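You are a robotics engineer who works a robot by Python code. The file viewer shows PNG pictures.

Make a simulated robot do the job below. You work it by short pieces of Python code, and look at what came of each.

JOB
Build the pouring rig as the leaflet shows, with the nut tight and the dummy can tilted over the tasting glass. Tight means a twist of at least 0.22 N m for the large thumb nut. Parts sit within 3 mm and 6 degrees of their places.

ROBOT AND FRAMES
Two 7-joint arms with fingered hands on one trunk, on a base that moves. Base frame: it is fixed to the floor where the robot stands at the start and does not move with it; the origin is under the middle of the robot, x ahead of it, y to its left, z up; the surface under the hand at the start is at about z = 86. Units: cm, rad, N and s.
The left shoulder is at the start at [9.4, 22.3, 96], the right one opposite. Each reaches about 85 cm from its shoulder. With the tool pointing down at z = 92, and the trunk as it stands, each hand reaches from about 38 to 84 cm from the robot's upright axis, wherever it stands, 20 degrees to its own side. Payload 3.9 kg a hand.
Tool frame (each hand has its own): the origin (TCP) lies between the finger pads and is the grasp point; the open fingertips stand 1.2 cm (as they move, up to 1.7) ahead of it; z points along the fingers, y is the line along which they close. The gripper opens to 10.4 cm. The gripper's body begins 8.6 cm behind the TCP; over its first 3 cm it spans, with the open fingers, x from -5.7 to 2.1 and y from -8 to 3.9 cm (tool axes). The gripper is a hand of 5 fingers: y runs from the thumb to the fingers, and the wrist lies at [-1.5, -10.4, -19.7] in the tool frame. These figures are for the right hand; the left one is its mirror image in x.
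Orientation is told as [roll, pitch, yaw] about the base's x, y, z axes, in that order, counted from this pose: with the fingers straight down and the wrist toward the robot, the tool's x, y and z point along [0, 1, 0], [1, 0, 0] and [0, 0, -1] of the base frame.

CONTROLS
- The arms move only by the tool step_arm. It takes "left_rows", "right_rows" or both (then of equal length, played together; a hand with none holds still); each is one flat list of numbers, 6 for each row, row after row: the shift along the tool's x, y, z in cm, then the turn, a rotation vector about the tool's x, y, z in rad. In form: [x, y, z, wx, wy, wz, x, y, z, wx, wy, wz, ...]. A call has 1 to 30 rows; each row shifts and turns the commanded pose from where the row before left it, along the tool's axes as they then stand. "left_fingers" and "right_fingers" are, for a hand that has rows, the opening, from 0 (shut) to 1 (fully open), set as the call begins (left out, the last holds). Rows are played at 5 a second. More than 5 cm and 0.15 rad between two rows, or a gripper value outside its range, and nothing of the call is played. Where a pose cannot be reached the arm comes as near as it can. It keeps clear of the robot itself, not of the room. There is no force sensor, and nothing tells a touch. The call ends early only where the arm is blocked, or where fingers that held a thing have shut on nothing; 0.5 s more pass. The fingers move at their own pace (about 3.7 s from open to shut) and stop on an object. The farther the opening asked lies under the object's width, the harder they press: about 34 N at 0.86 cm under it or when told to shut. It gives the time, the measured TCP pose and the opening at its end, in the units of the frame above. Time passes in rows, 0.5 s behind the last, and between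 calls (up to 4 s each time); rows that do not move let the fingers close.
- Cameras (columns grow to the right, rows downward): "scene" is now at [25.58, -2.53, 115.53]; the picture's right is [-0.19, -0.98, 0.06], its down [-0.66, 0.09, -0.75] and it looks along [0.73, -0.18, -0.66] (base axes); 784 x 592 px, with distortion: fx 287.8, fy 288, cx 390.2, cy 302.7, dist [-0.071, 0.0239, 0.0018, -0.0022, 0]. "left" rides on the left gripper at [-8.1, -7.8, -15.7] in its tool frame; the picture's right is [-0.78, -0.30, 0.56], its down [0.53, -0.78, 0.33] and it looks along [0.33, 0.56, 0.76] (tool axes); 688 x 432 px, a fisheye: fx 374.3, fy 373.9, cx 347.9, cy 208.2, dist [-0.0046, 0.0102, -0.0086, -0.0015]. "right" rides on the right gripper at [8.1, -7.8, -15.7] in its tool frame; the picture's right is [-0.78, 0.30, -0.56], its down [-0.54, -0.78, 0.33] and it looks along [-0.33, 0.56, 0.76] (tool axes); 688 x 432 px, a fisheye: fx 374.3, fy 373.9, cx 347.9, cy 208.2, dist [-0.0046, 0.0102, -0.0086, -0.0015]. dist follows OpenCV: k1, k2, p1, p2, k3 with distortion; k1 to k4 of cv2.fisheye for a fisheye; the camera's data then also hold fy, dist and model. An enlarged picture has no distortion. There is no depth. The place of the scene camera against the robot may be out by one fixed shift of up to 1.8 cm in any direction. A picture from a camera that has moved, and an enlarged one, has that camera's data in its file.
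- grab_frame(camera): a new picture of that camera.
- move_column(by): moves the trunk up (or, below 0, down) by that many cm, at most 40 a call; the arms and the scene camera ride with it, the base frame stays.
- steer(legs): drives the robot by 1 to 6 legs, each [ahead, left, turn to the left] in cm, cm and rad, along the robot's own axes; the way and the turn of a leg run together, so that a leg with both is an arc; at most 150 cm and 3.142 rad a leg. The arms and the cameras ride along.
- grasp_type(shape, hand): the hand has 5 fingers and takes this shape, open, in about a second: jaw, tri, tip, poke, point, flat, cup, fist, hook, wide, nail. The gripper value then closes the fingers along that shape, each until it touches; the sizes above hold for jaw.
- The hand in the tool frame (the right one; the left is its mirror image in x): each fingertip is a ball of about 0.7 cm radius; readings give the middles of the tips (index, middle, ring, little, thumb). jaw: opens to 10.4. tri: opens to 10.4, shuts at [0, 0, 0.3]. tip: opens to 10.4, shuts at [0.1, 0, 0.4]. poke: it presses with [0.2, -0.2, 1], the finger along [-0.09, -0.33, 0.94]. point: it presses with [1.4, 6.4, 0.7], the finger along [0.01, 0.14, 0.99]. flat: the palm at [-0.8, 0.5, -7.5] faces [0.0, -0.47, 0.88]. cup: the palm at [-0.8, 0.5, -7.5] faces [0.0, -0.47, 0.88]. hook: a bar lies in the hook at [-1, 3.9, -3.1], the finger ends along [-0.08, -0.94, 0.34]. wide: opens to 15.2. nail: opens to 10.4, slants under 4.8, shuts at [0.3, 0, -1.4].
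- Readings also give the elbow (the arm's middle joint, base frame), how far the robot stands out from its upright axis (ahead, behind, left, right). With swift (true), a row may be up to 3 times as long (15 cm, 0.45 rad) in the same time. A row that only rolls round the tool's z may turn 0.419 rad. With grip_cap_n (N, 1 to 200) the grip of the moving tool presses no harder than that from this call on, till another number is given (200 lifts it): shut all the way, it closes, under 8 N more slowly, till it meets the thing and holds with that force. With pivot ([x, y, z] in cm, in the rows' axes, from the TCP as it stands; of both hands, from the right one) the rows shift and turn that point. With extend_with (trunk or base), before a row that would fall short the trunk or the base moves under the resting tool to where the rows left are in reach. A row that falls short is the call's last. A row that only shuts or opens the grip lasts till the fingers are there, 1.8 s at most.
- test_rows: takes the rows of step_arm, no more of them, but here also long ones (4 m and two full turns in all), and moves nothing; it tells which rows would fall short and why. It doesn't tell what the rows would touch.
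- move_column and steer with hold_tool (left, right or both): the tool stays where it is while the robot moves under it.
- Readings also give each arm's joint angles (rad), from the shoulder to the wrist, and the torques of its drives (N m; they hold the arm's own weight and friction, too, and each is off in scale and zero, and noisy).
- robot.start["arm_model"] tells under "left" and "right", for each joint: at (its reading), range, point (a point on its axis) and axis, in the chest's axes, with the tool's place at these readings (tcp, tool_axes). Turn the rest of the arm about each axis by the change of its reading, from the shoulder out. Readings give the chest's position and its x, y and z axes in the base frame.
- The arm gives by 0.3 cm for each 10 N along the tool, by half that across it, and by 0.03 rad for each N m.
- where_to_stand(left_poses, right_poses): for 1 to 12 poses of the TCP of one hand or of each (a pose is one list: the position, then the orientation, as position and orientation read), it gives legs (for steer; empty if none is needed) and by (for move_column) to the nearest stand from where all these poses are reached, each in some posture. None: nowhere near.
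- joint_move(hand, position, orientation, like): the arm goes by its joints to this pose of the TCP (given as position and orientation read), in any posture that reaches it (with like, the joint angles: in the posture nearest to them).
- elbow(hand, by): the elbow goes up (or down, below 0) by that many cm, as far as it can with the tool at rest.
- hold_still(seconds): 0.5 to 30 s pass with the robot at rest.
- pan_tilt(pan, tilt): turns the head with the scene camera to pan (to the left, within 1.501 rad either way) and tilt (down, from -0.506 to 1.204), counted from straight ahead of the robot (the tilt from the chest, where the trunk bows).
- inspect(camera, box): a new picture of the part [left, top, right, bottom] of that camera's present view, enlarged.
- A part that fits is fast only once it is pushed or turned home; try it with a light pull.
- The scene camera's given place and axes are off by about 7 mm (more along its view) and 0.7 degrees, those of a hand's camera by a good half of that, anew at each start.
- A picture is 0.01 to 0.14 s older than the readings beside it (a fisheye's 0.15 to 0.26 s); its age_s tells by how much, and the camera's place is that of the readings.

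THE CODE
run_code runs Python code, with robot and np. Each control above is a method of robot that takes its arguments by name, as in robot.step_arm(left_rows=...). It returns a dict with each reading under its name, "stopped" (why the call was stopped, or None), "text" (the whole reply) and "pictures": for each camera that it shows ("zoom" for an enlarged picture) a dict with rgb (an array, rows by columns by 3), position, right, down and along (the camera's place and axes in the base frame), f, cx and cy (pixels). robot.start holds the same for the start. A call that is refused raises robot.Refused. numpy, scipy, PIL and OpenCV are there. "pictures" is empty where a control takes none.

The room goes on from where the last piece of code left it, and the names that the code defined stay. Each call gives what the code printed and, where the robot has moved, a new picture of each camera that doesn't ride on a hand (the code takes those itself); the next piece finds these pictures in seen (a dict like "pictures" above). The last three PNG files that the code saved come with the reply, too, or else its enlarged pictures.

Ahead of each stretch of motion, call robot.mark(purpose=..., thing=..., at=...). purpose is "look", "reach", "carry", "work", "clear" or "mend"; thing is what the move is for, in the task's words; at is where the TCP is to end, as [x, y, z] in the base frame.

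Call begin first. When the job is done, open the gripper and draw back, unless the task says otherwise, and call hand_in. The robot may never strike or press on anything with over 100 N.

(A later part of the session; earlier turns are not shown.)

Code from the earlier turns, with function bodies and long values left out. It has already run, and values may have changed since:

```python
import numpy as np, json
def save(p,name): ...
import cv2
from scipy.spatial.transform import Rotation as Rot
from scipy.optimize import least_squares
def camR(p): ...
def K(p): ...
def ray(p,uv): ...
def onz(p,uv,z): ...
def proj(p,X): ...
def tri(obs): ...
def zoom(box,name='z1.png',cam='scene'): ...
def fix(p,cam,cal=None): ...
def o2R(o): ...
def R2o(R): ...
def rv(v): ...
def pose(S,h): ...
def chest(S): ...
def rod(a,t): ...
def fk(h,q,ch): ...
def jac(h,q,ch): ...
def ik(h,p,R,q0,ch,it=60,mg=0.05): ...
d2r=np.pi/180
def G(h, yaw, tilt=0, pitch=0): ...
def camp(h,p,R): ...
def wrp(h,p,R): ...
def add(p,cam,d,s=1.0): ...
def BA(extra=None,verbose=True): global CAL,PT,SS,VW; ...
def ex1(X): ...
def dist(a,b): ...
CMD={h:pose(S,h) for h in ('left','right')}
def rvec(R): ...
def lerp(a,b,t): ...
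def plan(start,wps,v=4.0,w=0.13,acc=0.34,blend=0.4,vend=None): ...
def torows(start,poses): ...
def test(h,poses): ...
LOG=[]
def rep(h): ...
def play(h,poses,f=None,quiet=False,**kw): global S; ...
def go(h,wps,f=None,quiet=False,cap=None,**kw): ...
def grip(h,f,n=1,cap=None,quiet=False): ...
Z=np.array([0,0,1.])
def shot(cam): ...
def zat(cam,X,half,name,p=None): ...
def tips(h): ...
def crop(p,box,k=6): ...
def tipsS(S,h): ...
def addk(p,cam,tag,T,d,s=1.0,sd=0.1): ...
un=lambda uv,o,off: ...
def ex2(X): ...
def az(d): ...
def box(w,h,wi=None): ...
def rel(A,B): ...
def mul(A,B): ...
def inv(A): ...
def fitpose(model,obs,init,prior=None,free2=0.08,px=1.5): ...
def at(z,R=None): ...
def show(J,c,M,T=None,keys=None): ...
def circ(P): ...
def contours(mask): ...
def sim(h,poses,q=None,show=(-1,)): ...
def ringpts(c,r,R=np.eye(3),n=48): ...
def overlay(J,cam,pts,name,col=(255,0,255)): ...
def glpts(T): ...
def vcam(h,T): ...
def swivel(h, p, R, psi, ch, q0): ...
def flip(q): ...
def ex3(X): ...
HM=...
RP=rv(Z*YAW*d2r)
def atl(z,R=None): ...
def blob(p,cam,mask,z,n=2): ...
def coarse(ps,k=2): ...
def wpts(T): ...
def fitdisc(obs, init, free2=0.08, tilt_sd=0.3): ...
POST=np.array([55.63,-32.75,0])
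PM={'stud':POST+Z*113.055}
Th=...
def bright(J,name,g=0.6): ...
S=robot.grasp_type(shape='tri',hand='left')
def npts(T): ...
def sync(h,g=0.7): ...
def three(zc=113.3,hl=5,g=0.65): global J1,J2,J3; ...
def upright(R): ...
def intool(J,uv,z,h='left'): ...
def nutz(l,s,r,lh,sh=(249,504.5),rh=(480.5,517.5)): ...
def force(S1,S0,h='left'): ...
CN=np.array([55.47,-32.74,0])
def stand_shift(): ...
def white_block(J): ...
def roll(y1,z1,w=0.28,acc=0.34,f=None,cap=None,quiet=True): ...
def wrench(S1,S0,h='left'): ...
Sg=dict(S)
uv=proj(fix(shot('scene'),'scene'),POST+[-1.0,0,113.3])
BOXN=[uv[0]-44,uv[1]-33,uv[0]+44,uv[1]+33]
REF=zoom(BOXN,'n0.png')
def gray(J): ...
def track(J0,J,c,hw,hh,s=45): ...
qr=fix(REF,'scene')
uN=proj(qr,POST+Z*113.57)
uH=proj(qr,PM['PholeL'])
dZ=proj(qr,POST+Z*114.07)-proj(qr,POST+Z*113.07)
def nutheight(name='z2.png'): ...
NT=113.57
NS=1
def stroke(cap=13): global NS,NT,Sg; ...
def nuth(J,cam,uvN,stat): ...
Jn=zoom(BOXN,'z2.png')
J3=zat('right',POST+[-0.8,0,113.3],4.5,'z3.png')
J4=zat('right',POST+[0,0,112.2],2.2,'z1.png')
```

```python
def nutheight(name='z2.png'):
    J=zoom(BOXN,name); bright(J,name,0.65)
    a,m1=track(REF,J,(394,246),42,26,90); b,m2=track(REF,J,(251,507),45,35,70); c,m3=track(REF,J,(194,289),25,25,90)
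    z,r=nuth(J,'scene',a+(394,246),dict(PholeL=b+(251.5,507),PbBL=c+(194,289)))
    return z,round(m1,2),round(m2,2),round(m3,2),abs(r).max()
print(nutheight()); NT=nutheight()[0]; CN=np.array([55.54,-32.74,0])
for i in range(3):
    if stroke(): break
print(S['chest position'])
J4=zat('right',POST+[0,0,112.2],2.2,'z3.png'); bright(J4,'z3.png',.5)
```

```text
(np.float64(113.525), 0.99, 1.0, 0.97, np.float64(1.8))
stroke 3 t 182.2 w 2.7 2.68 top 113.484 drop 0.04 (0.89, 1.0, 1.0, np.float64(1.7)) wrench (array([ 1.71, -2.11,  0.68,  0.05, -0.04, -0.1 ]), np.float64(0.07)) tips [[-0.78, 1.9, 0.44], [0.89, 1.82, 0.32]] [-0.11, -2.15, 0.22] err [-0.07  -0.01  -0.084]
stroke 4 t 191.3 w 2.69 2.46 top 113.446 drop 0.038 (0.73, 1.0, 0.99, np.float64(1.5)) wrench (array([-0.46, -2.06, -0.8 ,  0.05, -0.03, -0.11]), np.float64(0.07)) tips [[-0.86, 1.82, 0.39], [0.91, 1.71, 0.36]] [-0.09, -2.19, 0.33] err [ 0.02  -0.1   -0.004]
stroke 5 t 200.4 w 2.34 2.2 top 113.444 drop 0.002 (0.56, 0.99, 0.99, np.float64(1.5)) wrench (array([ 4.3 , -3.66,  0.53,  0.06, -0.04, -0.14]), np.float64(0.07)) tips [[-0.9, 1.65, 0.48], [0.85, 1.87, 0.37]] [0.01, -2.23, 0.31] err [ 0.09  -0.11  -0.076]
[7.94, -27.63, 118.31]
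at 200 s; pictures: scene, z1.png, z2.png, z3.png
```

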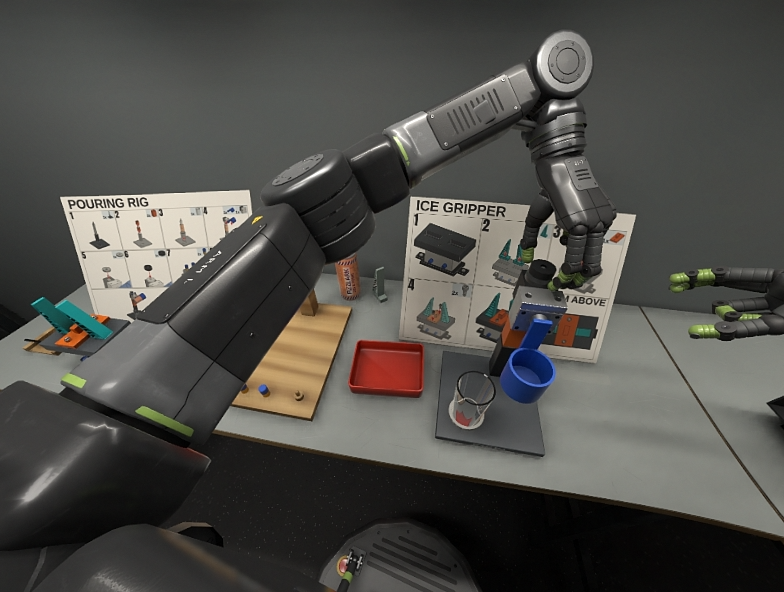

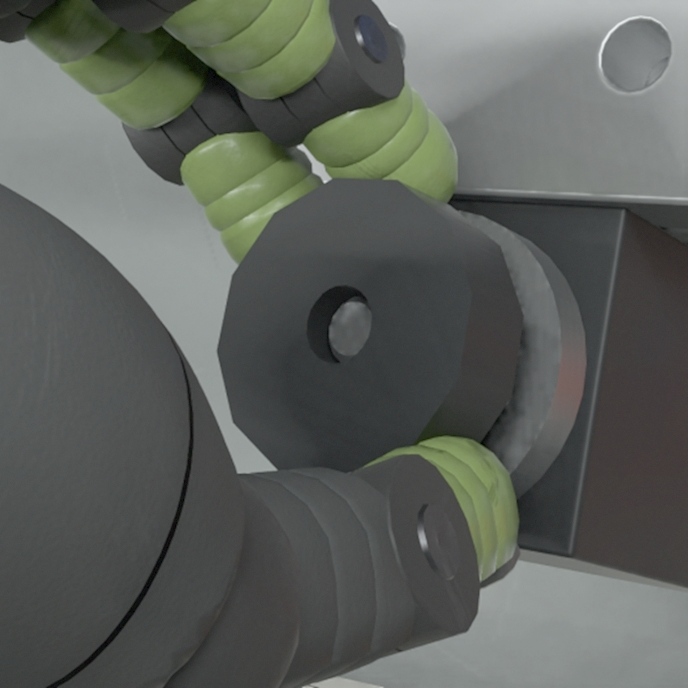

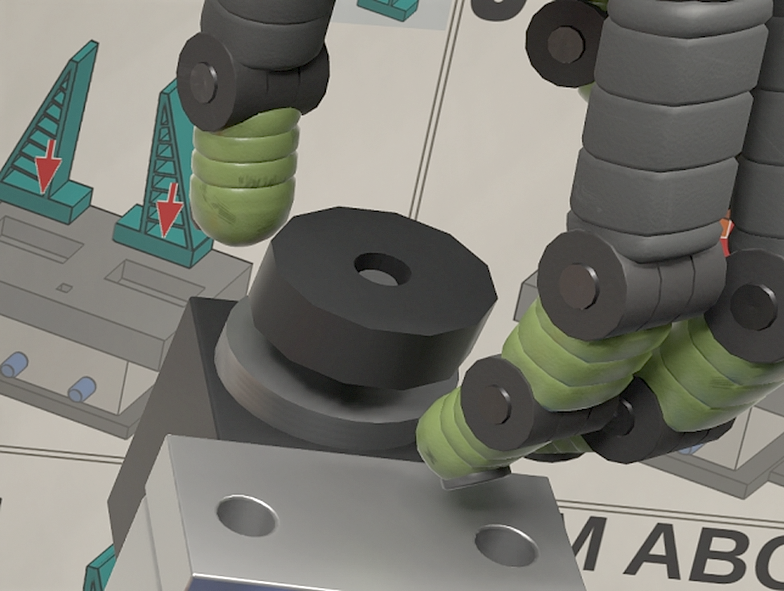

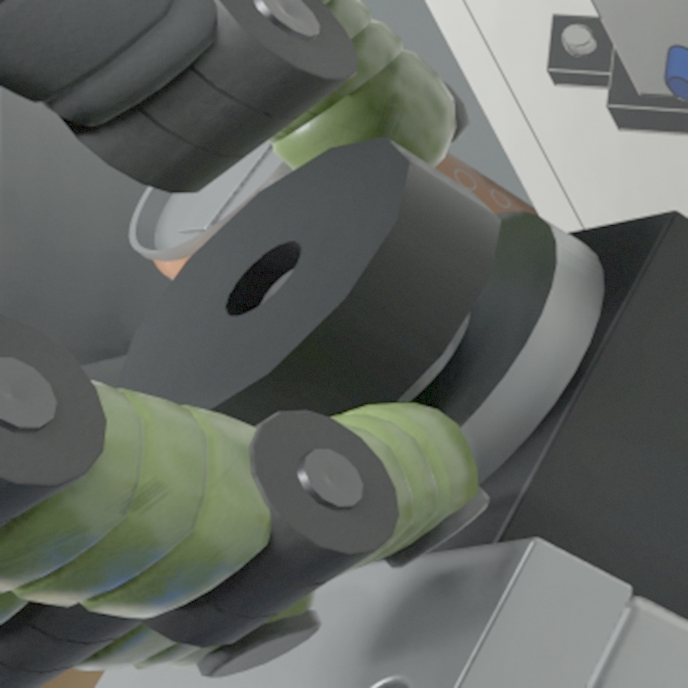

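```python
Jn=zoom(BOXN,'n1.png')
print(nuth(Jn,'scene',(382.5,269),dict(PbBL=(191,297),PholeL=(247,515),PholeR=(506,545))))
print(nuth(J4,'right',(263,278.5),dict(PbBR=(674,211),PhBR=(535,537))))
def nutheight(name='z2.png'):
    J=zoom(BOXN,name); bright(J,name,0.65)
    b,m2=track(REF,J,(251,507),45,35,70); c,m3=track(REF,J,(194,289),25,25,90); stat=dict(PholeL=b+(251.5,507),PbBL=c+(194,289))
    def cam(x):
        q=fix(J,'scene'); q['position']=q['position']-x; return q
    x=least_squares(lambda x:np.r_[np.ravel([proj(cam(x),PM[k])-v for k,v in stat.items()]),x/0.1],np.zeros(3)).x; q=cam(x)
    g=gray(J); from scipy.ndimage import map_coordinates as mc
    best=[]
    for z in np.arange(113.0,113.7,0.01):
        a=np.linspace(-80,80,25)*d2r-0.25
        f=lambda r:mc(g,proj(q,POST+np.c_[r*np.cos(a),r*np.sin(a),z+0*a])[:,::-1].T,order=1).mean()
        best.append((f(0.47)-f(0.39),z))
    return max(best)[1],round(max(best)[0],3),round(m2,2),round(m3,2)
print(nutheight())
```

```text
(np.float64(113.299), array([ 0.6,  0.3, -0.7, -1.7,  0.2,  0.9, -0.3,  0.4,  0.7, -0.5, -0.1]))
(np.float64(113.314), array([-0. ,  0. , -0.6, -2.7,  0.7,  2.3,  0.4,  2.3, -0.8]))
(np.float64(113.33000000000017), np.float32(0.087), 0.99, 0.99)
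at 200 s; pictures: n1.png, z2.png
```

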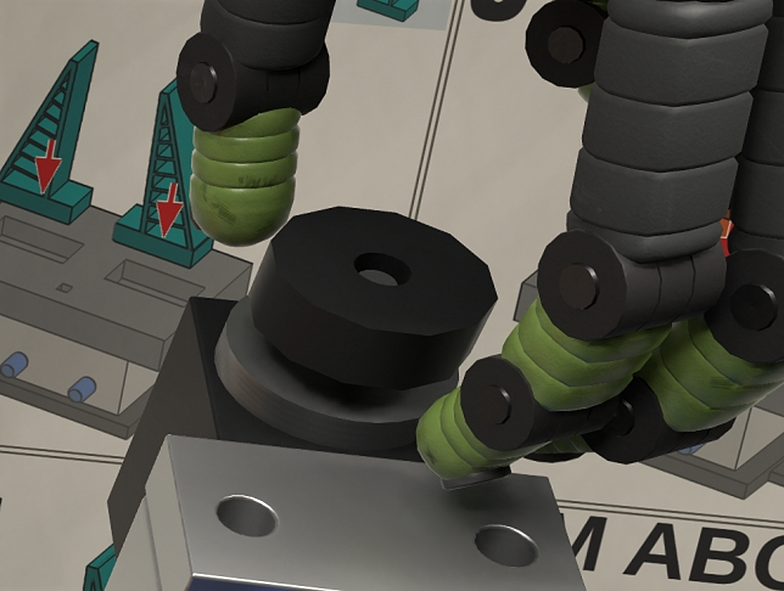

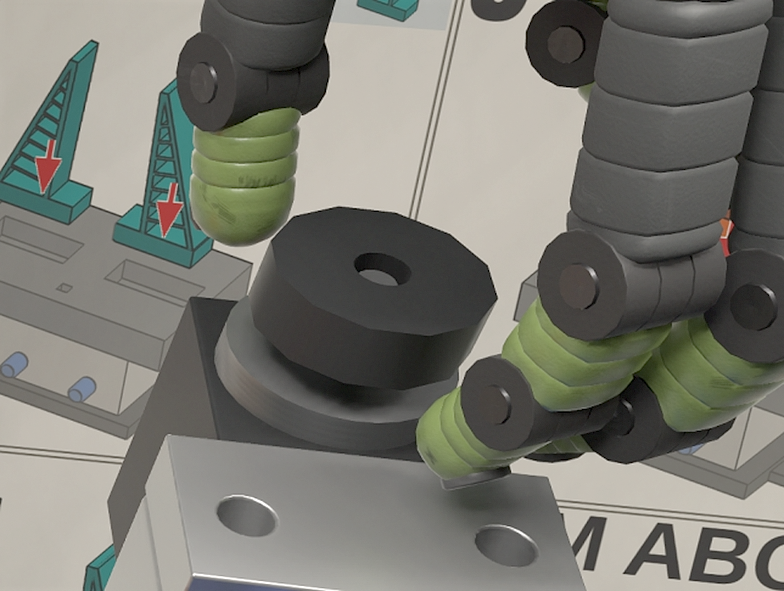

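```python
NT=113.33; CN=np.array([55.50,-32.72,0])
def stroke(cap=13):
    global NT,NS,Sg
    assert not roll(50,NT-0.36,w=0.4,acc=0.4)
    assert not grip('left',0,1,cap=cap,quiet=True)
    w0=S['left_grip_width']
    st_=roll(-140,NT-0.48,w=0.3); Sg=dict(S)
    if st_: return True
    J=zat('left',POST+Z*113.3,3.6,'z1.png'); bright(J,'z1.png')
    assert not grip('left',0.44,1,quiet=True)
    h=nutheight(); NS+=1; W=wrench(Sg,S)
    print('stroke',NS,'t',S['t'],'w',w0,Sg['left_grip_width'],'top',round(h[0],3),'drop',round(NT-h[0],3),h[1:],'wrench',W,'tips',Sg['left_fingertips'][:2],Sg['left_fingertips'][4],'err',pose(S,'left')[0]-CMD['left'][0],Sg['left_joint torques'],S['left_joint torques'])
    d=NT-h[0]; NT=h[0]
    return d<0.035 or W[0][5]<-0.2
for i in range(2):
    if stroke(): break
J4=zat('right',POST+[0,0,112.2],2.2,'z3.png'); bright(J4,'z3.png',.5)
```

```text
stroke 6 t 209.6 w 2.55 2.44 top 113.26 drop 0.07 (np.float32(0.085), 1.0, 1.0) wrench (array([ 2.02, -0.96,  0.54,  0.02, -0.01, -0.12]), np.float64(0.07)) tips [[-0.88, 1.83, 0.39], [0.96, 1.85, 0.38]] [-0.11, -2.13, 0.29] err [ 0.12  0.1  -0.13] [17.16, 0.26, 4.71, 0.5, 0.48, 0.45, 0.07] [16.49, 0.43, 4.67, 0.73, 0.65, 0.13, 0.24]
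stroke 7 t 218.6 w 2.61 2.53 top 113.19 drop 0.07 (np.float32(0.073), 1.0, 1.0) wrench (array([ 3.45, -2.56,  0.66,  0.03, -0.03, -0.03]), np.float64(0.07)) tips [[-0.9, 1.86, 0.47], [0.9, 1.84, 0.38]] [-0.13, -2.16, 0.26] err [ 0.07 -0.09 -0.2 ] [17.49, -0.09, 5.04, 0.37, 0.38, 0.99, 0.03] [16.71, 0.44, 4.71, 0.76, 0.68, 0.16, 0.2]
at 219 s; pictures: scene, z1.png, z2.png, z3.png
```

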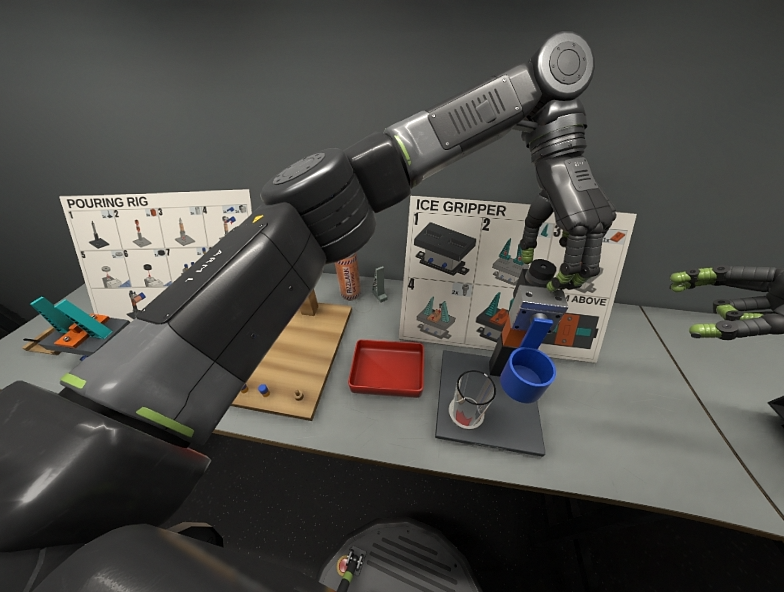

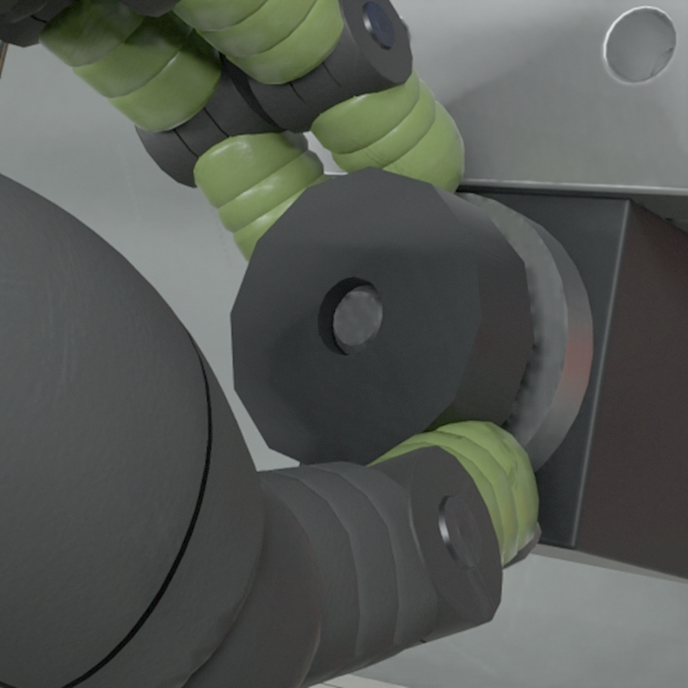

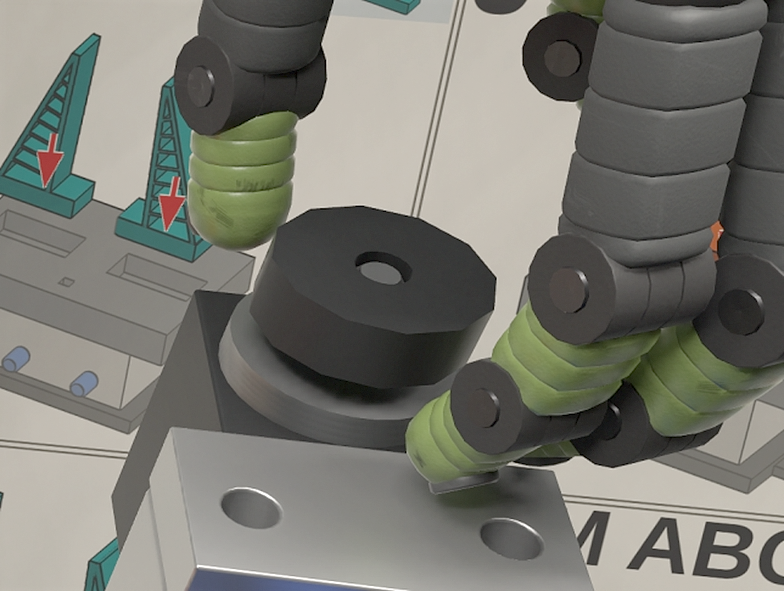

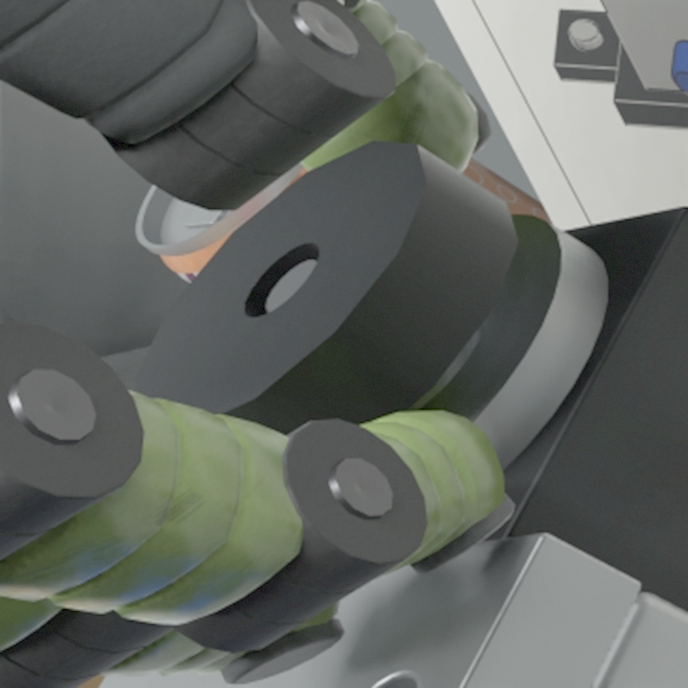

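```python
def stroke(cap=13,z0=112.86,z1=112.78):
    global NT,NS,Sg
    assert not roll(50,z0,w=0.4,acc=0.4)
    assert not grip('left',0,1,cap=cap,quiet=True)
    w0=S['left_grip_width']
    J=zoom([275,205,385,315],'z3.png','left'); bright(J,'z3.png')
    st_=roll(-140,z1,w=0.26); Sg=dict(S)
    J=zoom([275,205,385,315],'z1.png','left'); bright(J,'z1.png')
    if st_: return True
    assert not grip('left',0.44,1,quiet=True)
    h=nutheight(); NS+=1; W=wrench(Sg,S)
    print('stroke',NS,'t',S['t'],'w',w0,Sg['left_grip_width'],'top',round(h[0],3),'drop',round(NT-h[0],3),h[1:],'wrench',W,'tips',Sg['left_fingertips'][:2],Sg['left_fingertips'][4],'err',pose(S,'left')[0]-CMD['left'][0],Sg['left_joint torques'],S['left_joint torques'])
    d=NT-h[0]; NT=h[0]
    return d<0.05 or W[0][5]<-0.2
stroke()
```

```text
stroke 8 t 227.9 w 2.6 2.43 top 113.11 drop 0.08 (np.float32(0.095), 0.99, 1.0) wrench (array([ 2.57, -1.13, -0.54, -0.02,  0.04, -0.28]), np.float64(0.07)) tips [[-0.86, 1.71, 0.47], [0.83, 1.87, 0.4]] [-0.4, -2.18, 0.25] err [ 0.08  0.01 -0.15] [16.62, 0.43, 4.39, -0.04, 0.41, 0.5, -0.1] [16.63, 0.65, 4.82, 0.81, 0.61, 0.18, 0.23]
at 228 s; pictures: scene, z3.png, z1.png, z2.png
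```

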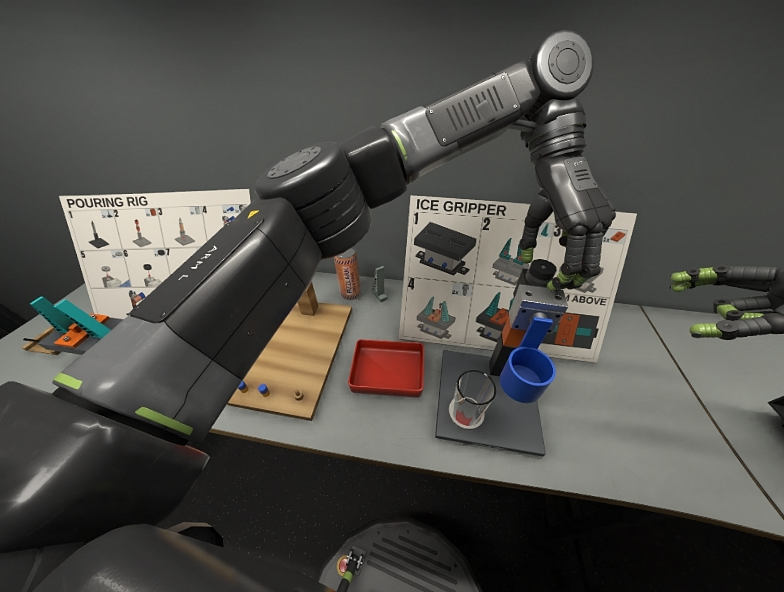

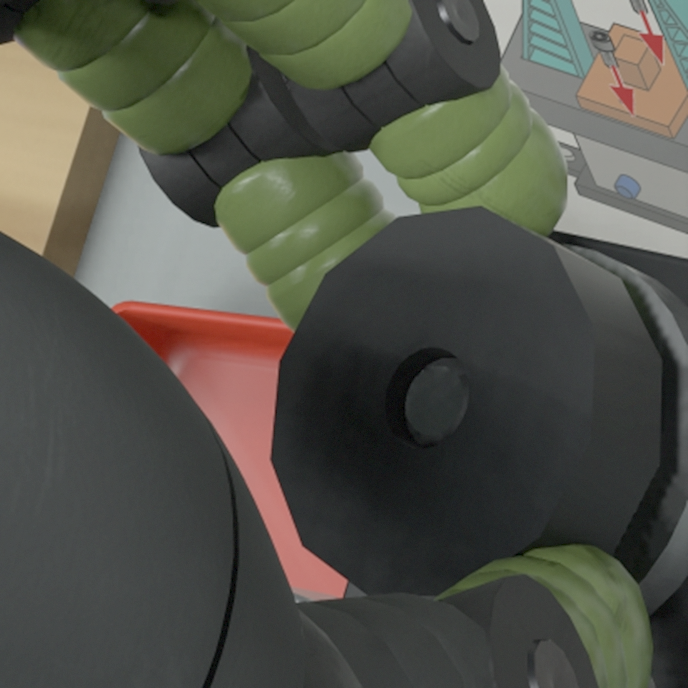

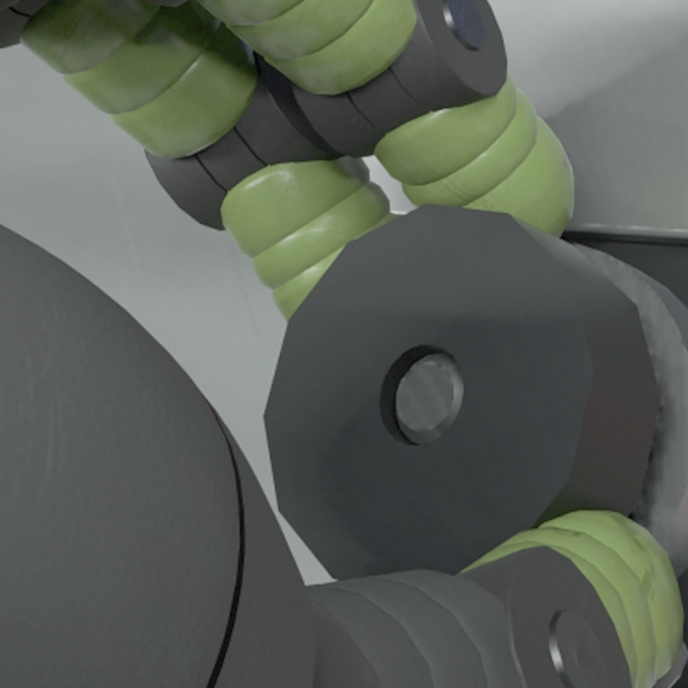

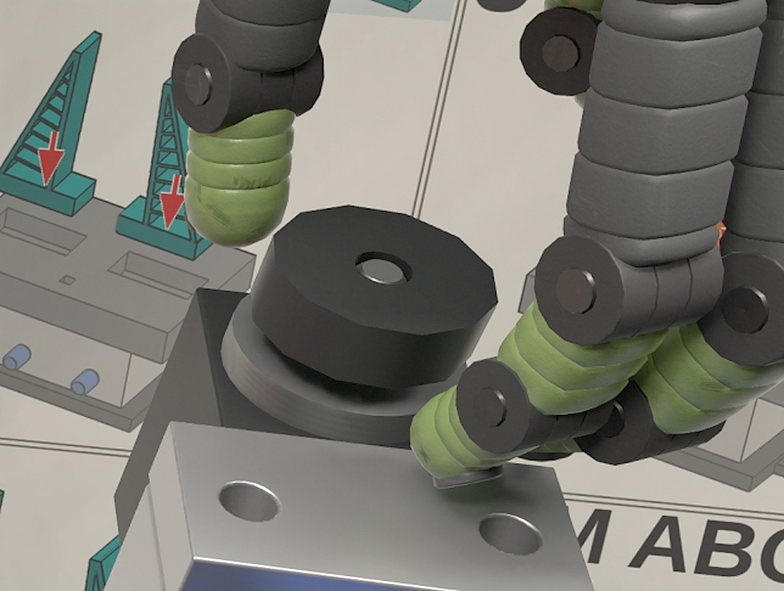

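```python
CN=np.array([55.46,-32.71,0])
assert not roll(-80,112.82,w=0.4,acc=0.4)
S_open=dict(S)
grip('left',0,1,cap=24); S_cl=dict(S); print(wrench(S,S_open),S['left_fingertips'])
J=zoom([275,205,385,315],'z3.png','left'); bright(J,'z3.png'); Ja=J
for y in (-94,-104,-114):
    st_=roll(y,112.8,w=0.1,acc=0.6); W=wrench(S,S_open)
    print(y,W,S['left_joint torques'],S['left_grip_width'],S['left_fingertips'][:2],S['left_fingertips'][4],(rvec(pose(S,'left')[1]@CMD['left'][1].T)*1000).round(0))
    if st_ or W[0][5]<-0.42: break
J=zoom([275,205,385,315],'z1.png','left'); bright(J,'z1.png'); Jb=J
J=zoom(BOXN,'z2.png'); bright(J,'z2.png')
```

```text
left t 232.4 pos [ 55.42 -32.6  112.73] err [-0.04  0.11 -0.09] rot err [ 5.  1. -1.] w 2.35 stopped None
  q [1.819, 0.365, -1.414, 1.518, 1.892, -1.178, -0.209] tq [15.81, 0.25, 7.42, -1.78, -0.26, 1.01, 0.16] elbow [42.27, 4.27, 125.0]
(array([ 1.96,  0.21,  2.16,  0.02,  0.01, -0.02]), np.float64(0.07)) [[-0.9, 2.07, 0.4], [0.87, 2.04, 0.39], [2.47, -0.57, -6.5], [3.62, -0.63, -7.06], [0.0, -1.93, 0.31]]
-94 (array([-0.68, -1.66,  0.42,  0.02, -0.01, -0.13]), np.float64(0.07)) [15.67, -1.08, 6.56, -0.16, 0.39, 0.95, 0.15] 2.37 [[-0.87, 1.93, 0.4], [1.02, 1.87, 0.41]] [-0.37, -1.97, 0.34] [ 3. -0.  8.]
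-104 (array([-0.75, -1.95,  2.01, -0.01,  0.01, -0.42]), np.float64(0.07)) [16.22, -1.08, 7.09, -0.05, 0.7, 1.0, -0.06] 2.32 [[-0.81, 1.92, 0.28], [1.02, 1.87, 0.41]] [-0.37, -1.97, 0.34] [ 5.  2. 12.]
-114 (array([-0.74, -2.5 ,  1.16, -0.  , -0.01, -0.51]), np.float64(0.07)) [16.36, -1.26, 6.45, 0.37, 0.71, 0.96, -0.17] 2.33 [[-0.81, 1.92, 0.28], [0.96, 1.81, 0.39]] [-0.37, -1.97, 0.34] [-2.  5. 11.]
at 236 s; pictures: scene, z3.png, z1.png, z2.png
```

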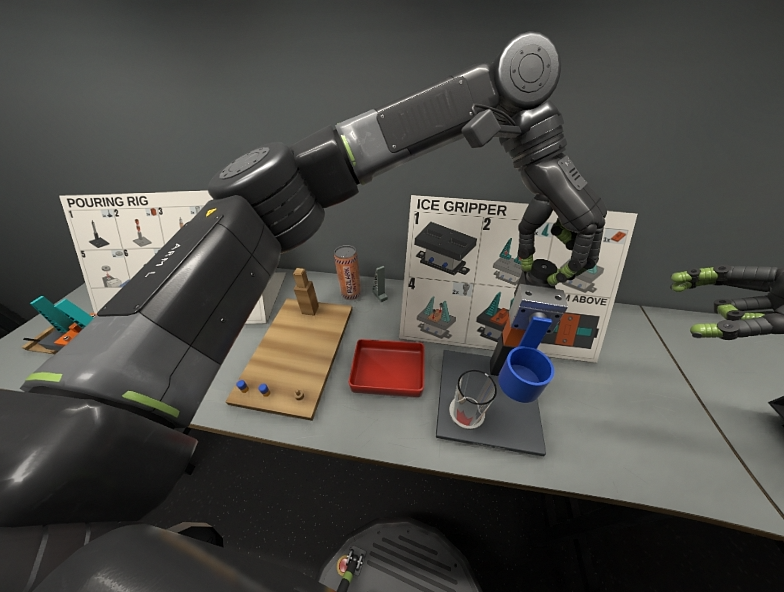

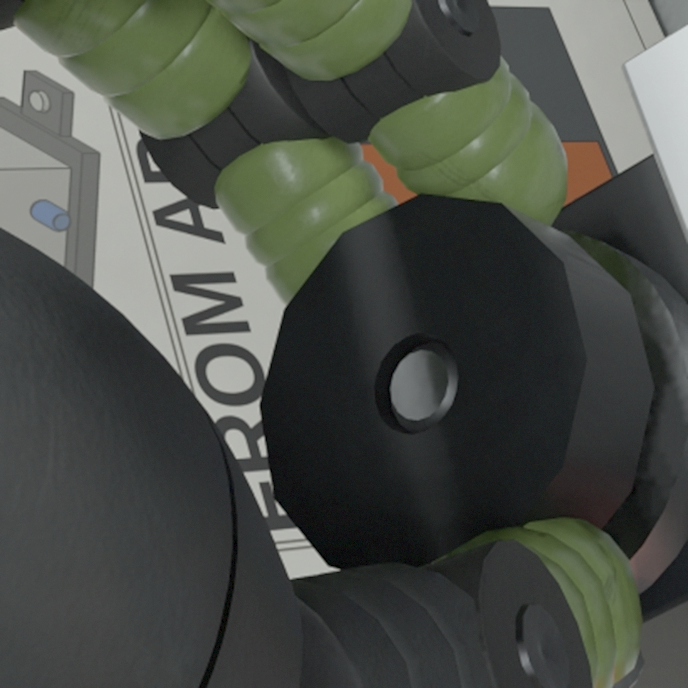

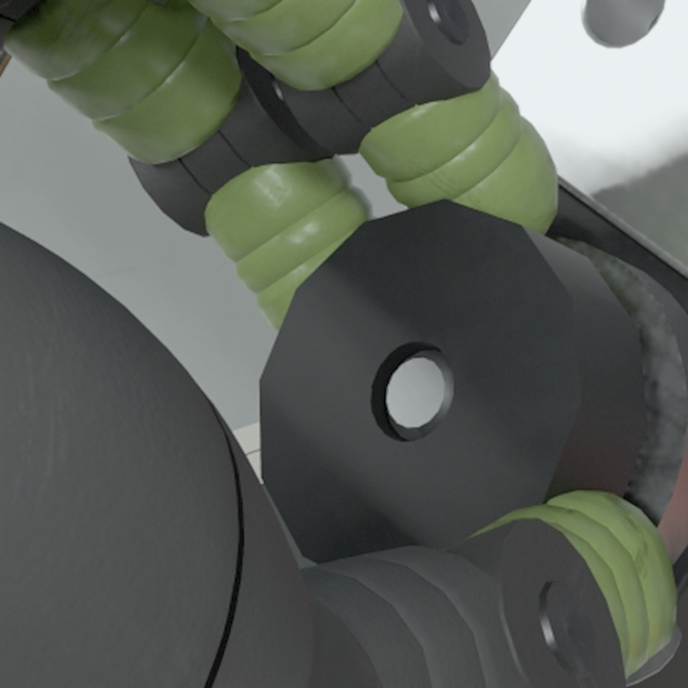

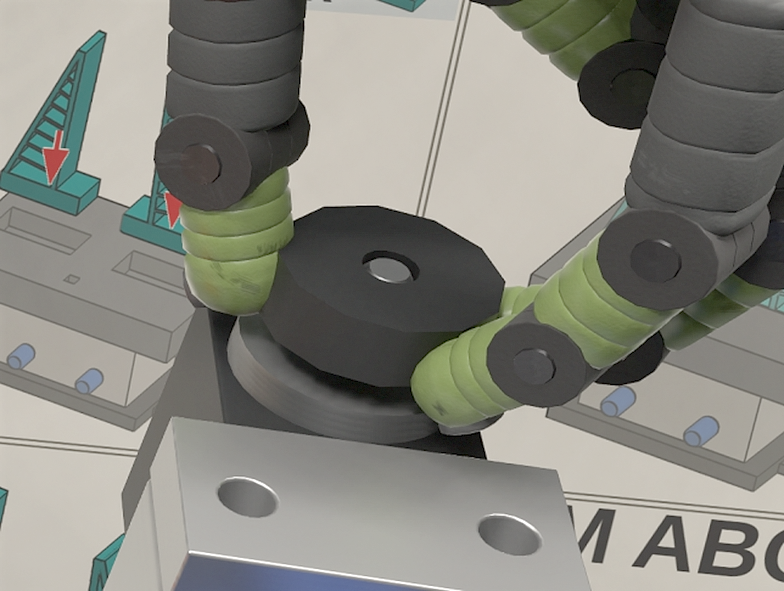

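```python
Sg=dict(S)
grip('left',0.46,1); print(wrench(Sg,S))
J1=zat('left',POST+[-3,0,110.5],7,'z1.png'); J2=zat('scene',POST+[-3,0,102],15,'z2.png'); J3=zat('right',POST+[-3,0,108.5],7,'z3.png')
for J,c,n in ((J1,'left','z1.png'),(J2,'scene','z2.png'),(J3,'right','z3.png')):
    bright(J,n,0.7); print(c); show(J,c,{**PM,**PT},None,['stud','PholeL','PholeR','PbBL','PbBR','PhBL','PhBR','PhFL','PhFR','plBL','plBR','plFR','slFL','boardBR'])
```

```text
left t 237.3 pos [ 55.37 -32.69 112.69] err [-0.09  0.02 -0.11] rot err [-0.  4. -1.] w 4.77 stopped None
  q [1.733, 0.206, -1.297, 1.19, 2.108, -1.508, -0.909] tq [15.87, 0.47, 5.83, 0.03, 0.54, 0.44, 0.22] elbow [44.06, -0.03, 122.7]
(array([ 1.22, -3.06,  0.61,  0.02, -0.02, -0.42]), np.float64(0.07))
left
{'stud': (179, 408), 'PholeL': (379, 313), 'PholeR': (252, 249), 'PbBL': (251, 554), 'PbBR': (133, 459), 'PhBL': (377, 406), 'PhBR': (188, 295), 'PhFL': (452, 268), 'PhFR': (254, 183), 'plBL': (771, 785), 'plBR': (361, 505), 'plFR': (543, 176), 'slFL': (571, 524), 'boardBR': (1878, 2135)}
scene
{'stud': (460, 75), 'PholeL': (411, 165), 'PholeR': (509, 176), 'PbBL': (389, 81), 'PbBR': (481, 90), 'PhBL': (380, 134), 'PhBR': (526, 151), 'PhFL': (391, 188), 'PhFR': (544, 205), 'plBL': (134, 341), 'plBR': (417, 383), 'plFR': (473, 683), 'slFL': (285, 420), 'boardBR': (-156, 203)}
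right
{'stud': (353, 115), 'PholeL': (291, 282), 'PholeR': (384, 271), 'PbBL': (405, 103), 'PbBR': (495, 84), 'PhBL': (305, 226), 'PhBR': (445, 205), 'PhFL': (234, 341), 'PhFR': (379, 327), 'plBL': (681, 346), 'plBR': (985, 326), 'plFR': (919, 863), 'slFL': (811, 430), 'boardBR': (463, 227)}
at 237 s; pictures: scene, z1.png, z2.png, z3.png
```

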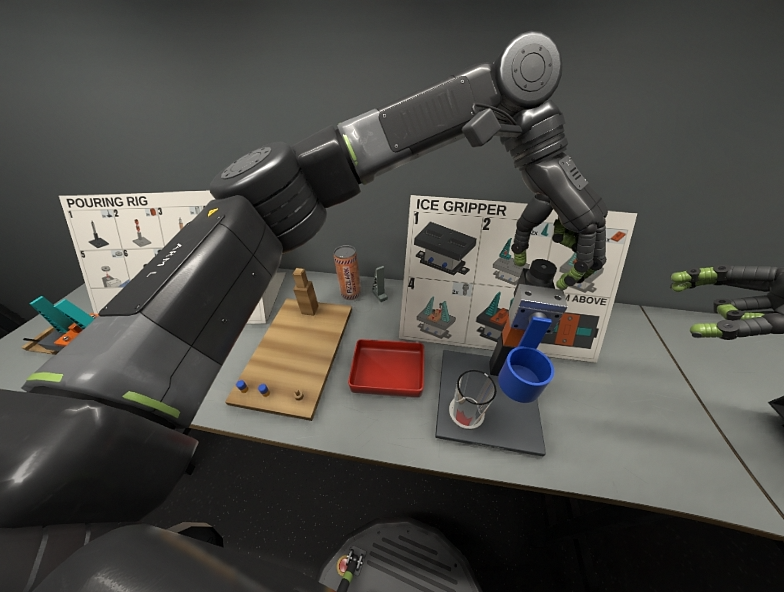

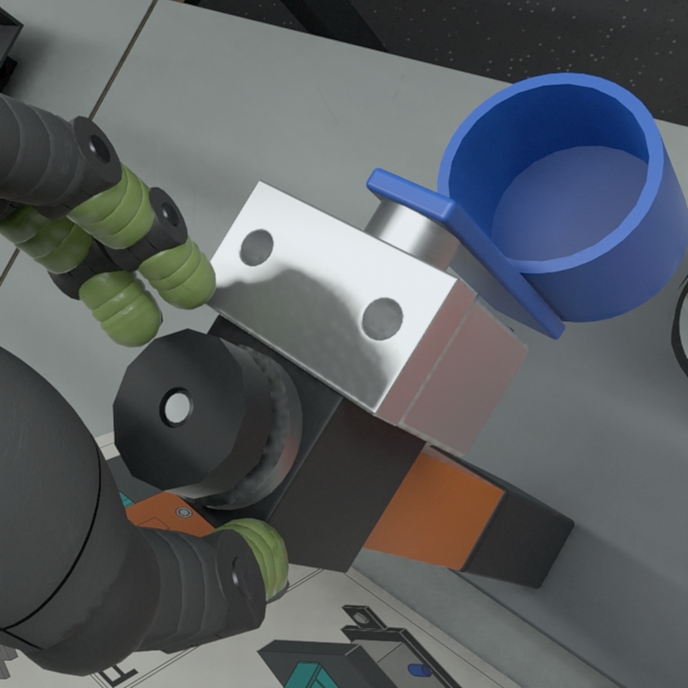

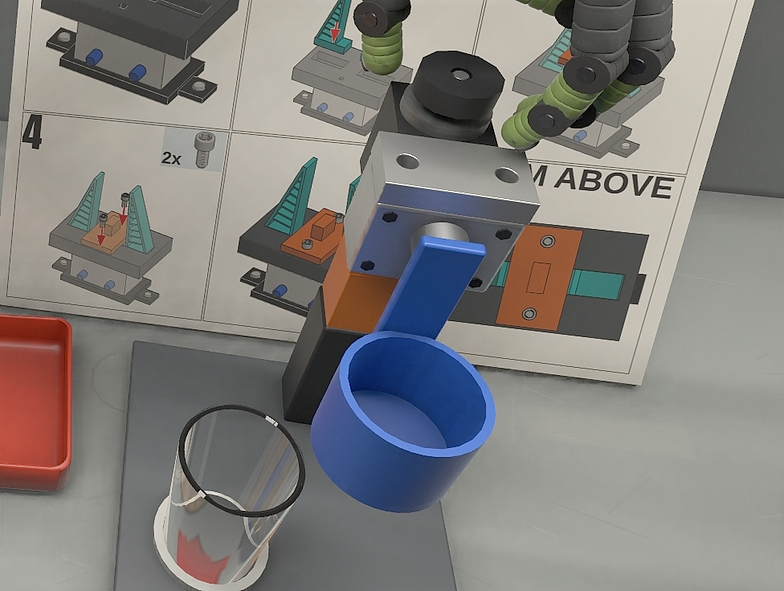

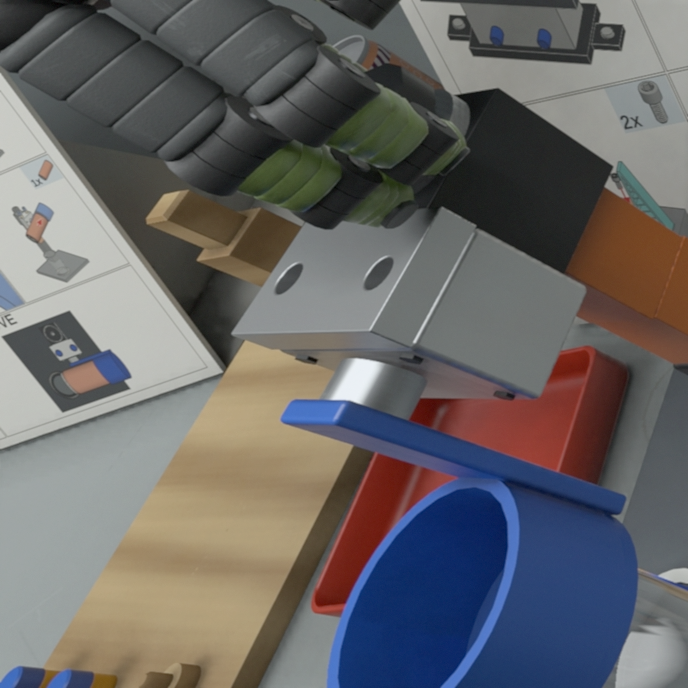

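```python
Th=fitpose(HM,[(J1,'left',dict(holeL=(382,318.5),holeR=(257,247.5),hBL=(375,414),hFL=(459,277),hFR=(260,181),stud=(177.5,407),slFL=(574,524))),
 (J2,'scene',dict(holeL=(408,161),holeR=(507,175),hBL=(379,131),hFL=(385,183),hFR=(539,205),bBL=(392,80),nTL=(390,216.5),nTR=(503,234),stud=(461.5,74),plBL=(133,341),slFL=(284,420))),
 (J3,'right',dict(holeL=(288.5,278),holeR=(378.5,273),hBR=(441,208),hFR=(370,330),hFL=(232,333),bBR=(497,89),bbBR=(613,167)))],Th)
print(Th[0]-POST, RP.T@(Th[0]+Th[1]@HM['holeL']-POST),RP.T@(Th[0]+Th[1]@HM['holeR']-POST))
```

```text
fit [ 55.627 -32.73  110.915] rpy deg [0.17 1.23 5.93] rms 0.58 max 1.6 cam offs [-0.03  0.04  0.08 -0.   -0.02  0.04  0.01  0.07 -0.04] sd [0.03 0.03 0.05] [0.3 0.3 0.2]
[ -0.003   0.02  110.915] [ -3.706   2.091 111.124] [ -3.886  -1.706 111.118]
at 237 s; pictures: none, as the robot has not moved
```

```python
HM['bbBR']=np.array([2.0,-1.985,-5.0])
Th=fitpose(HM,[(J1,'left',dict(holeL=(382,318.5),holeR=(257,247.5),hBL=(375,414),hFL=(459,277),hFR=(260,181),stud=(177.5,407),slFL=(574,524))),
 (J2,'scene',dict(holeL=(408,161),holeR=(507,175),hBL=(379,131),hFL=(385,183),hFR=(539,205),bBL=(392,80),nTL=(390,216.5),nTR=(503,234),stud=(461.5,74),plBL=(133,341),slFL=(284,420))),
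 (J3,'right',dict(holeL=(288.5,278),holeR=(378.5,273),hBR=(441,208),hFR=(370,330),hFL=(232,333),bBR=(497,89),bbBR=(613,167)))],Th)
NUT0=zoom(BOXN,'z3.png'); bright(NUT0,'z3.png')
yh=Rot.from_matrix(Th[1]).as_euler('xyz',degrees=True)[2]
HCp=Th[0]+Th[1]@((HM['holeL']+HM['holeR'])/2)
Rq=G('left',yh-90,-32); gq=HCp-1.3*Z+0.15*az(yh-90)-0.15*az(yh)+[-0.15,0,0]
p0,Rr=CMD['left']
ps=plan(CMD['left'],[(p0+Z*3.6,Rr),(gq+Z*6.3,Rq),(gq,Rq)],v=1.8,blend=0.3)
r=test('left',ps); assert r['text'].startswith('every row is in reach')
robot.mark(purpose='mend',thing='head with can holder',at=[float(x) for x in gq])
st_=play('left',ps,f=0.74); S_open=dict(S); print(S['left_fingertips'])
J2=zat('scene',POST+[-3,0,106],10,'z2.png'); J3=zat('right',POST+[-3,0,110],7,'z1.png'); bright(J2,'z2.png',.7); bright(J3,'z1.png',.7)
```

```text
fit [ 55.629 -32.737 110.952] rpy deg [0.08 0.67 5.9 ] rms 0.51 max 1.8 cam offs [-0.03  0.04  0.08  0.   -0.01  0.04  0.01  0.05 -0.02] sd [0.03 0.03 0.05] [0.3 0.3 0.2]
13 rows: every row is in reach
left fingertips at the last pose, as now bent (base frame): [[51.4, -36.4, 108.9], [52.8, -36.3, 109.8], [50.7, -32.7, 115.8], [51.3, -32.5, 116.9], [51.4, -30.1, 109.5]]
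left t 240.3 pos [ 51.46 -33.14 109.76] err [-0.105  0.17  -0.06 ] rot err [3. 2. 5.] w 7.72 stopped None
  q [1.895, 0.429, -1.553, 2.061, 1.215, -1.023, 0.171] tq [12.1, 0.57, 6.17, -1.3, -0.7, 0.6, 0.17] elbow [41.32, 6.81, 126.86]
[[-0.81, 4.52, 0.4], [0.8, 4.46, 0.35], [2.47, -0.68, -5.58], [3.65, -0.82, -6.21], [0.04, -4.67, 0.27]]
at 240 s; pictures: scene, z3.png, z2.png, z1.png
```

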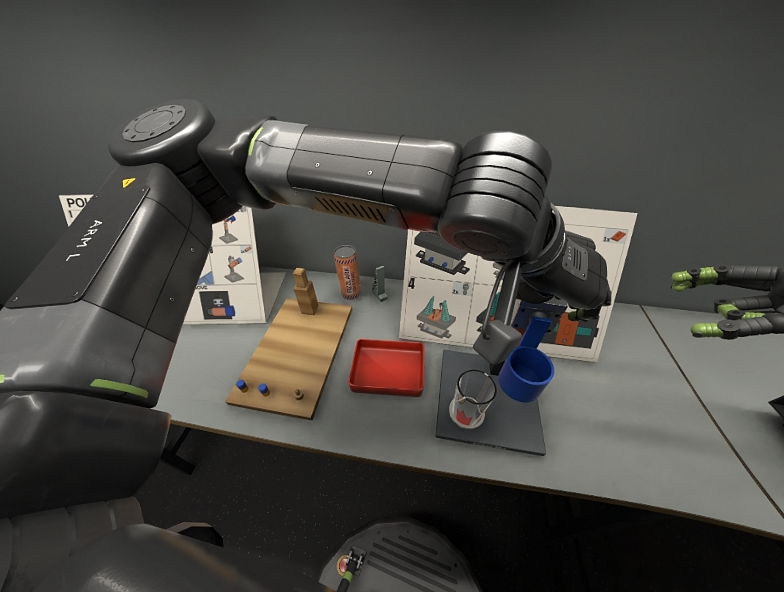

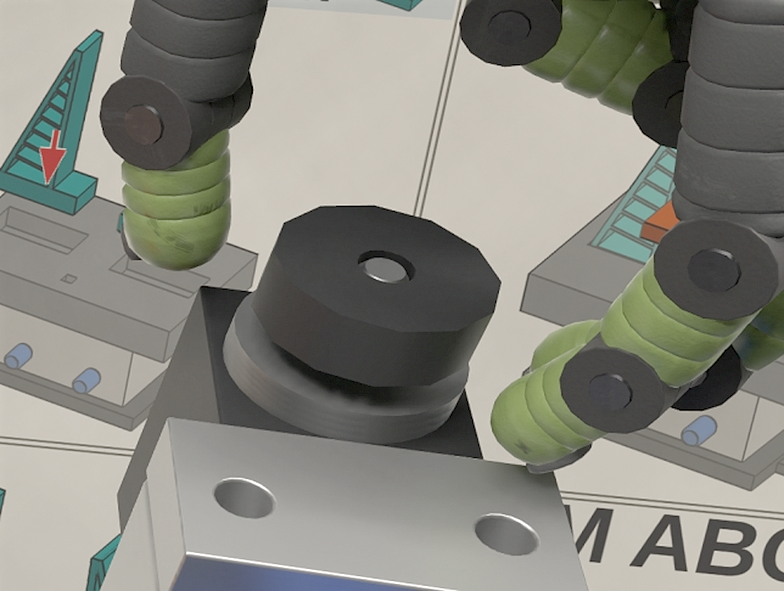

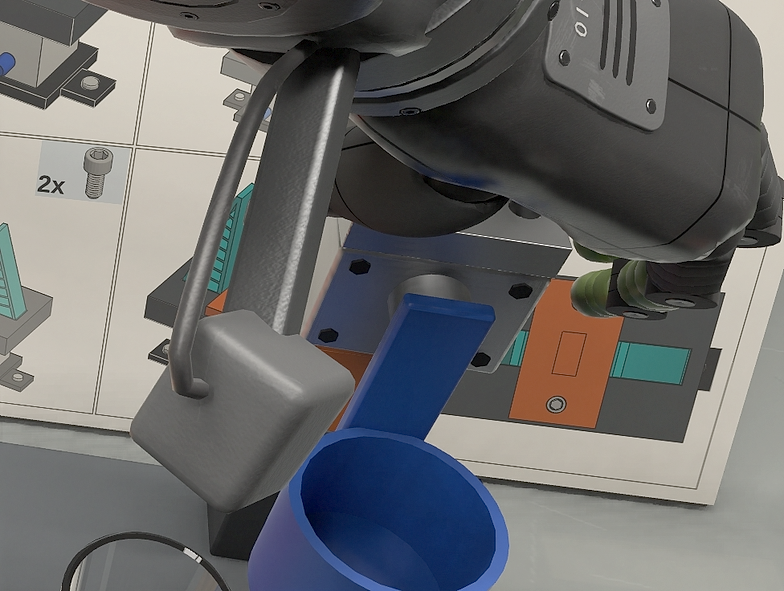

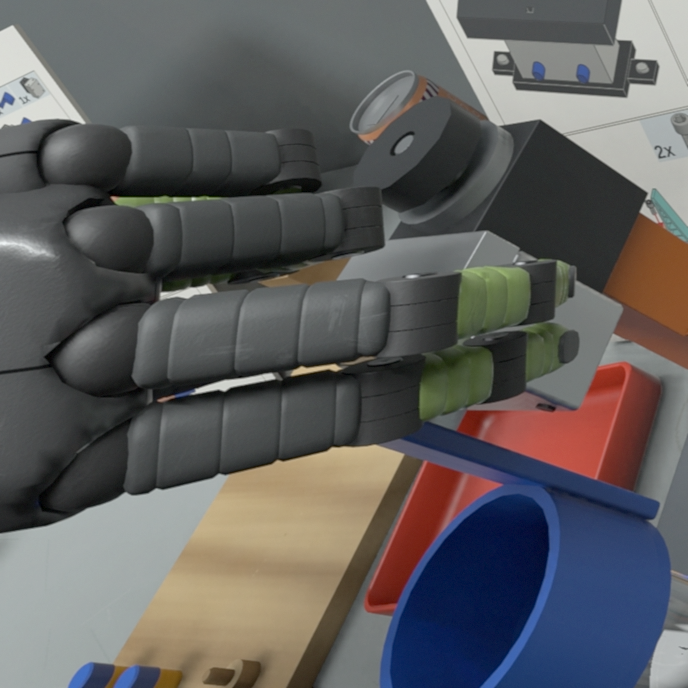

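```python
uv=proj(fix(shot('scene'),'scene'),POST+[-5,0,104]); BOXC=[uv[0]-75,uv[1]-56,uv[0]+75,uv[1]+56]
CUP0=zoom(BOXC,'c0.png')
def cupedge(J):
    im=J['rgb'].astype(float); m=(im[...,2]-im[...,0]>45); m[:330]=False
    xs=[np.nonzero(r)[0].max() for r in m if r.any()]; return np.mean(sorted(xs)[-25:])
lf=(600,300); e0=cupedge(CUP0); q=fix(CUP0,'scene')
cp=lambda a:proj(q,POST+rv(Z*a*d2r)@[-10.9,-3.25,103.5])[0]; ppd=cp(7)-cp(6); print(e0,cp(5.9),ppd)
def headyaw():
    J=zoom(BOXC,'z2.png'); d,m=track(CUP0,J,(650,380),60,45,30); return round(5.9+(cupedge(J)-e0-d[0])/ppd,2)
grip('left',0,1,cap=26); print(headyaw(),wrench(S,S_open))
for k in range(1,6):
    yh_=headyaw()
    if yh_>8.6: break
    tgt=(gq+az(yh-90)*0.065*min(k,3),G('left',yh-90+2.2*k,-32))
    st_=go('left',[tgt],w=0.03,acc=0.7,quiet=True); W=wrench(S,S_open); print(k,headyaw(),W,S['left_grip_width'])
    if st_ or W[0][5]>0.85 or np.hypot(*W[0][:2])>7: break
J3=zat('right',POST+[-3,0,110],7,'z1.png'); bright(J3,'z1.png',.7)
```

```text
545.76 547.0865456076331 7.479945427070561
left t 242.0 pos [ 51.47 -33.14 109.75] err [-0.095  0.17  -0.07 ] rot err [4. 2. 3.] w 4.83 stopped None
  q [1.895, 0.429, -1.553, 2.059, 1.216, -1.023, 0.169] tq [13.22, -0.15, 6.25, -1.62, -0.67, 0.47, 0.22] elbow [41.32, 6.81, 126.86]
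5.98 (array([-0.56,  0.53,  0.9 ,  0.05, -0.  ,  0.11]), np.float64(0.09))
1 6.13 (array([ 1.52,  0.  ,  1.31,  0.02, -0.04,  0.31]), np.float64(0.09)) 4.64
2 7.8 (array([ 0.71,  1.29,  0.83,  0.06, -0.03,  0.37]), np.float64(0.09)) 4.57
3 8.73 (array([ 2.12,  1.93, -1.42,  0.03, -0.03,  0.46]), np.float64(0.1)) 4.56
at 245 s; pictures: scene, c0.png, z2.png, z1.png
```

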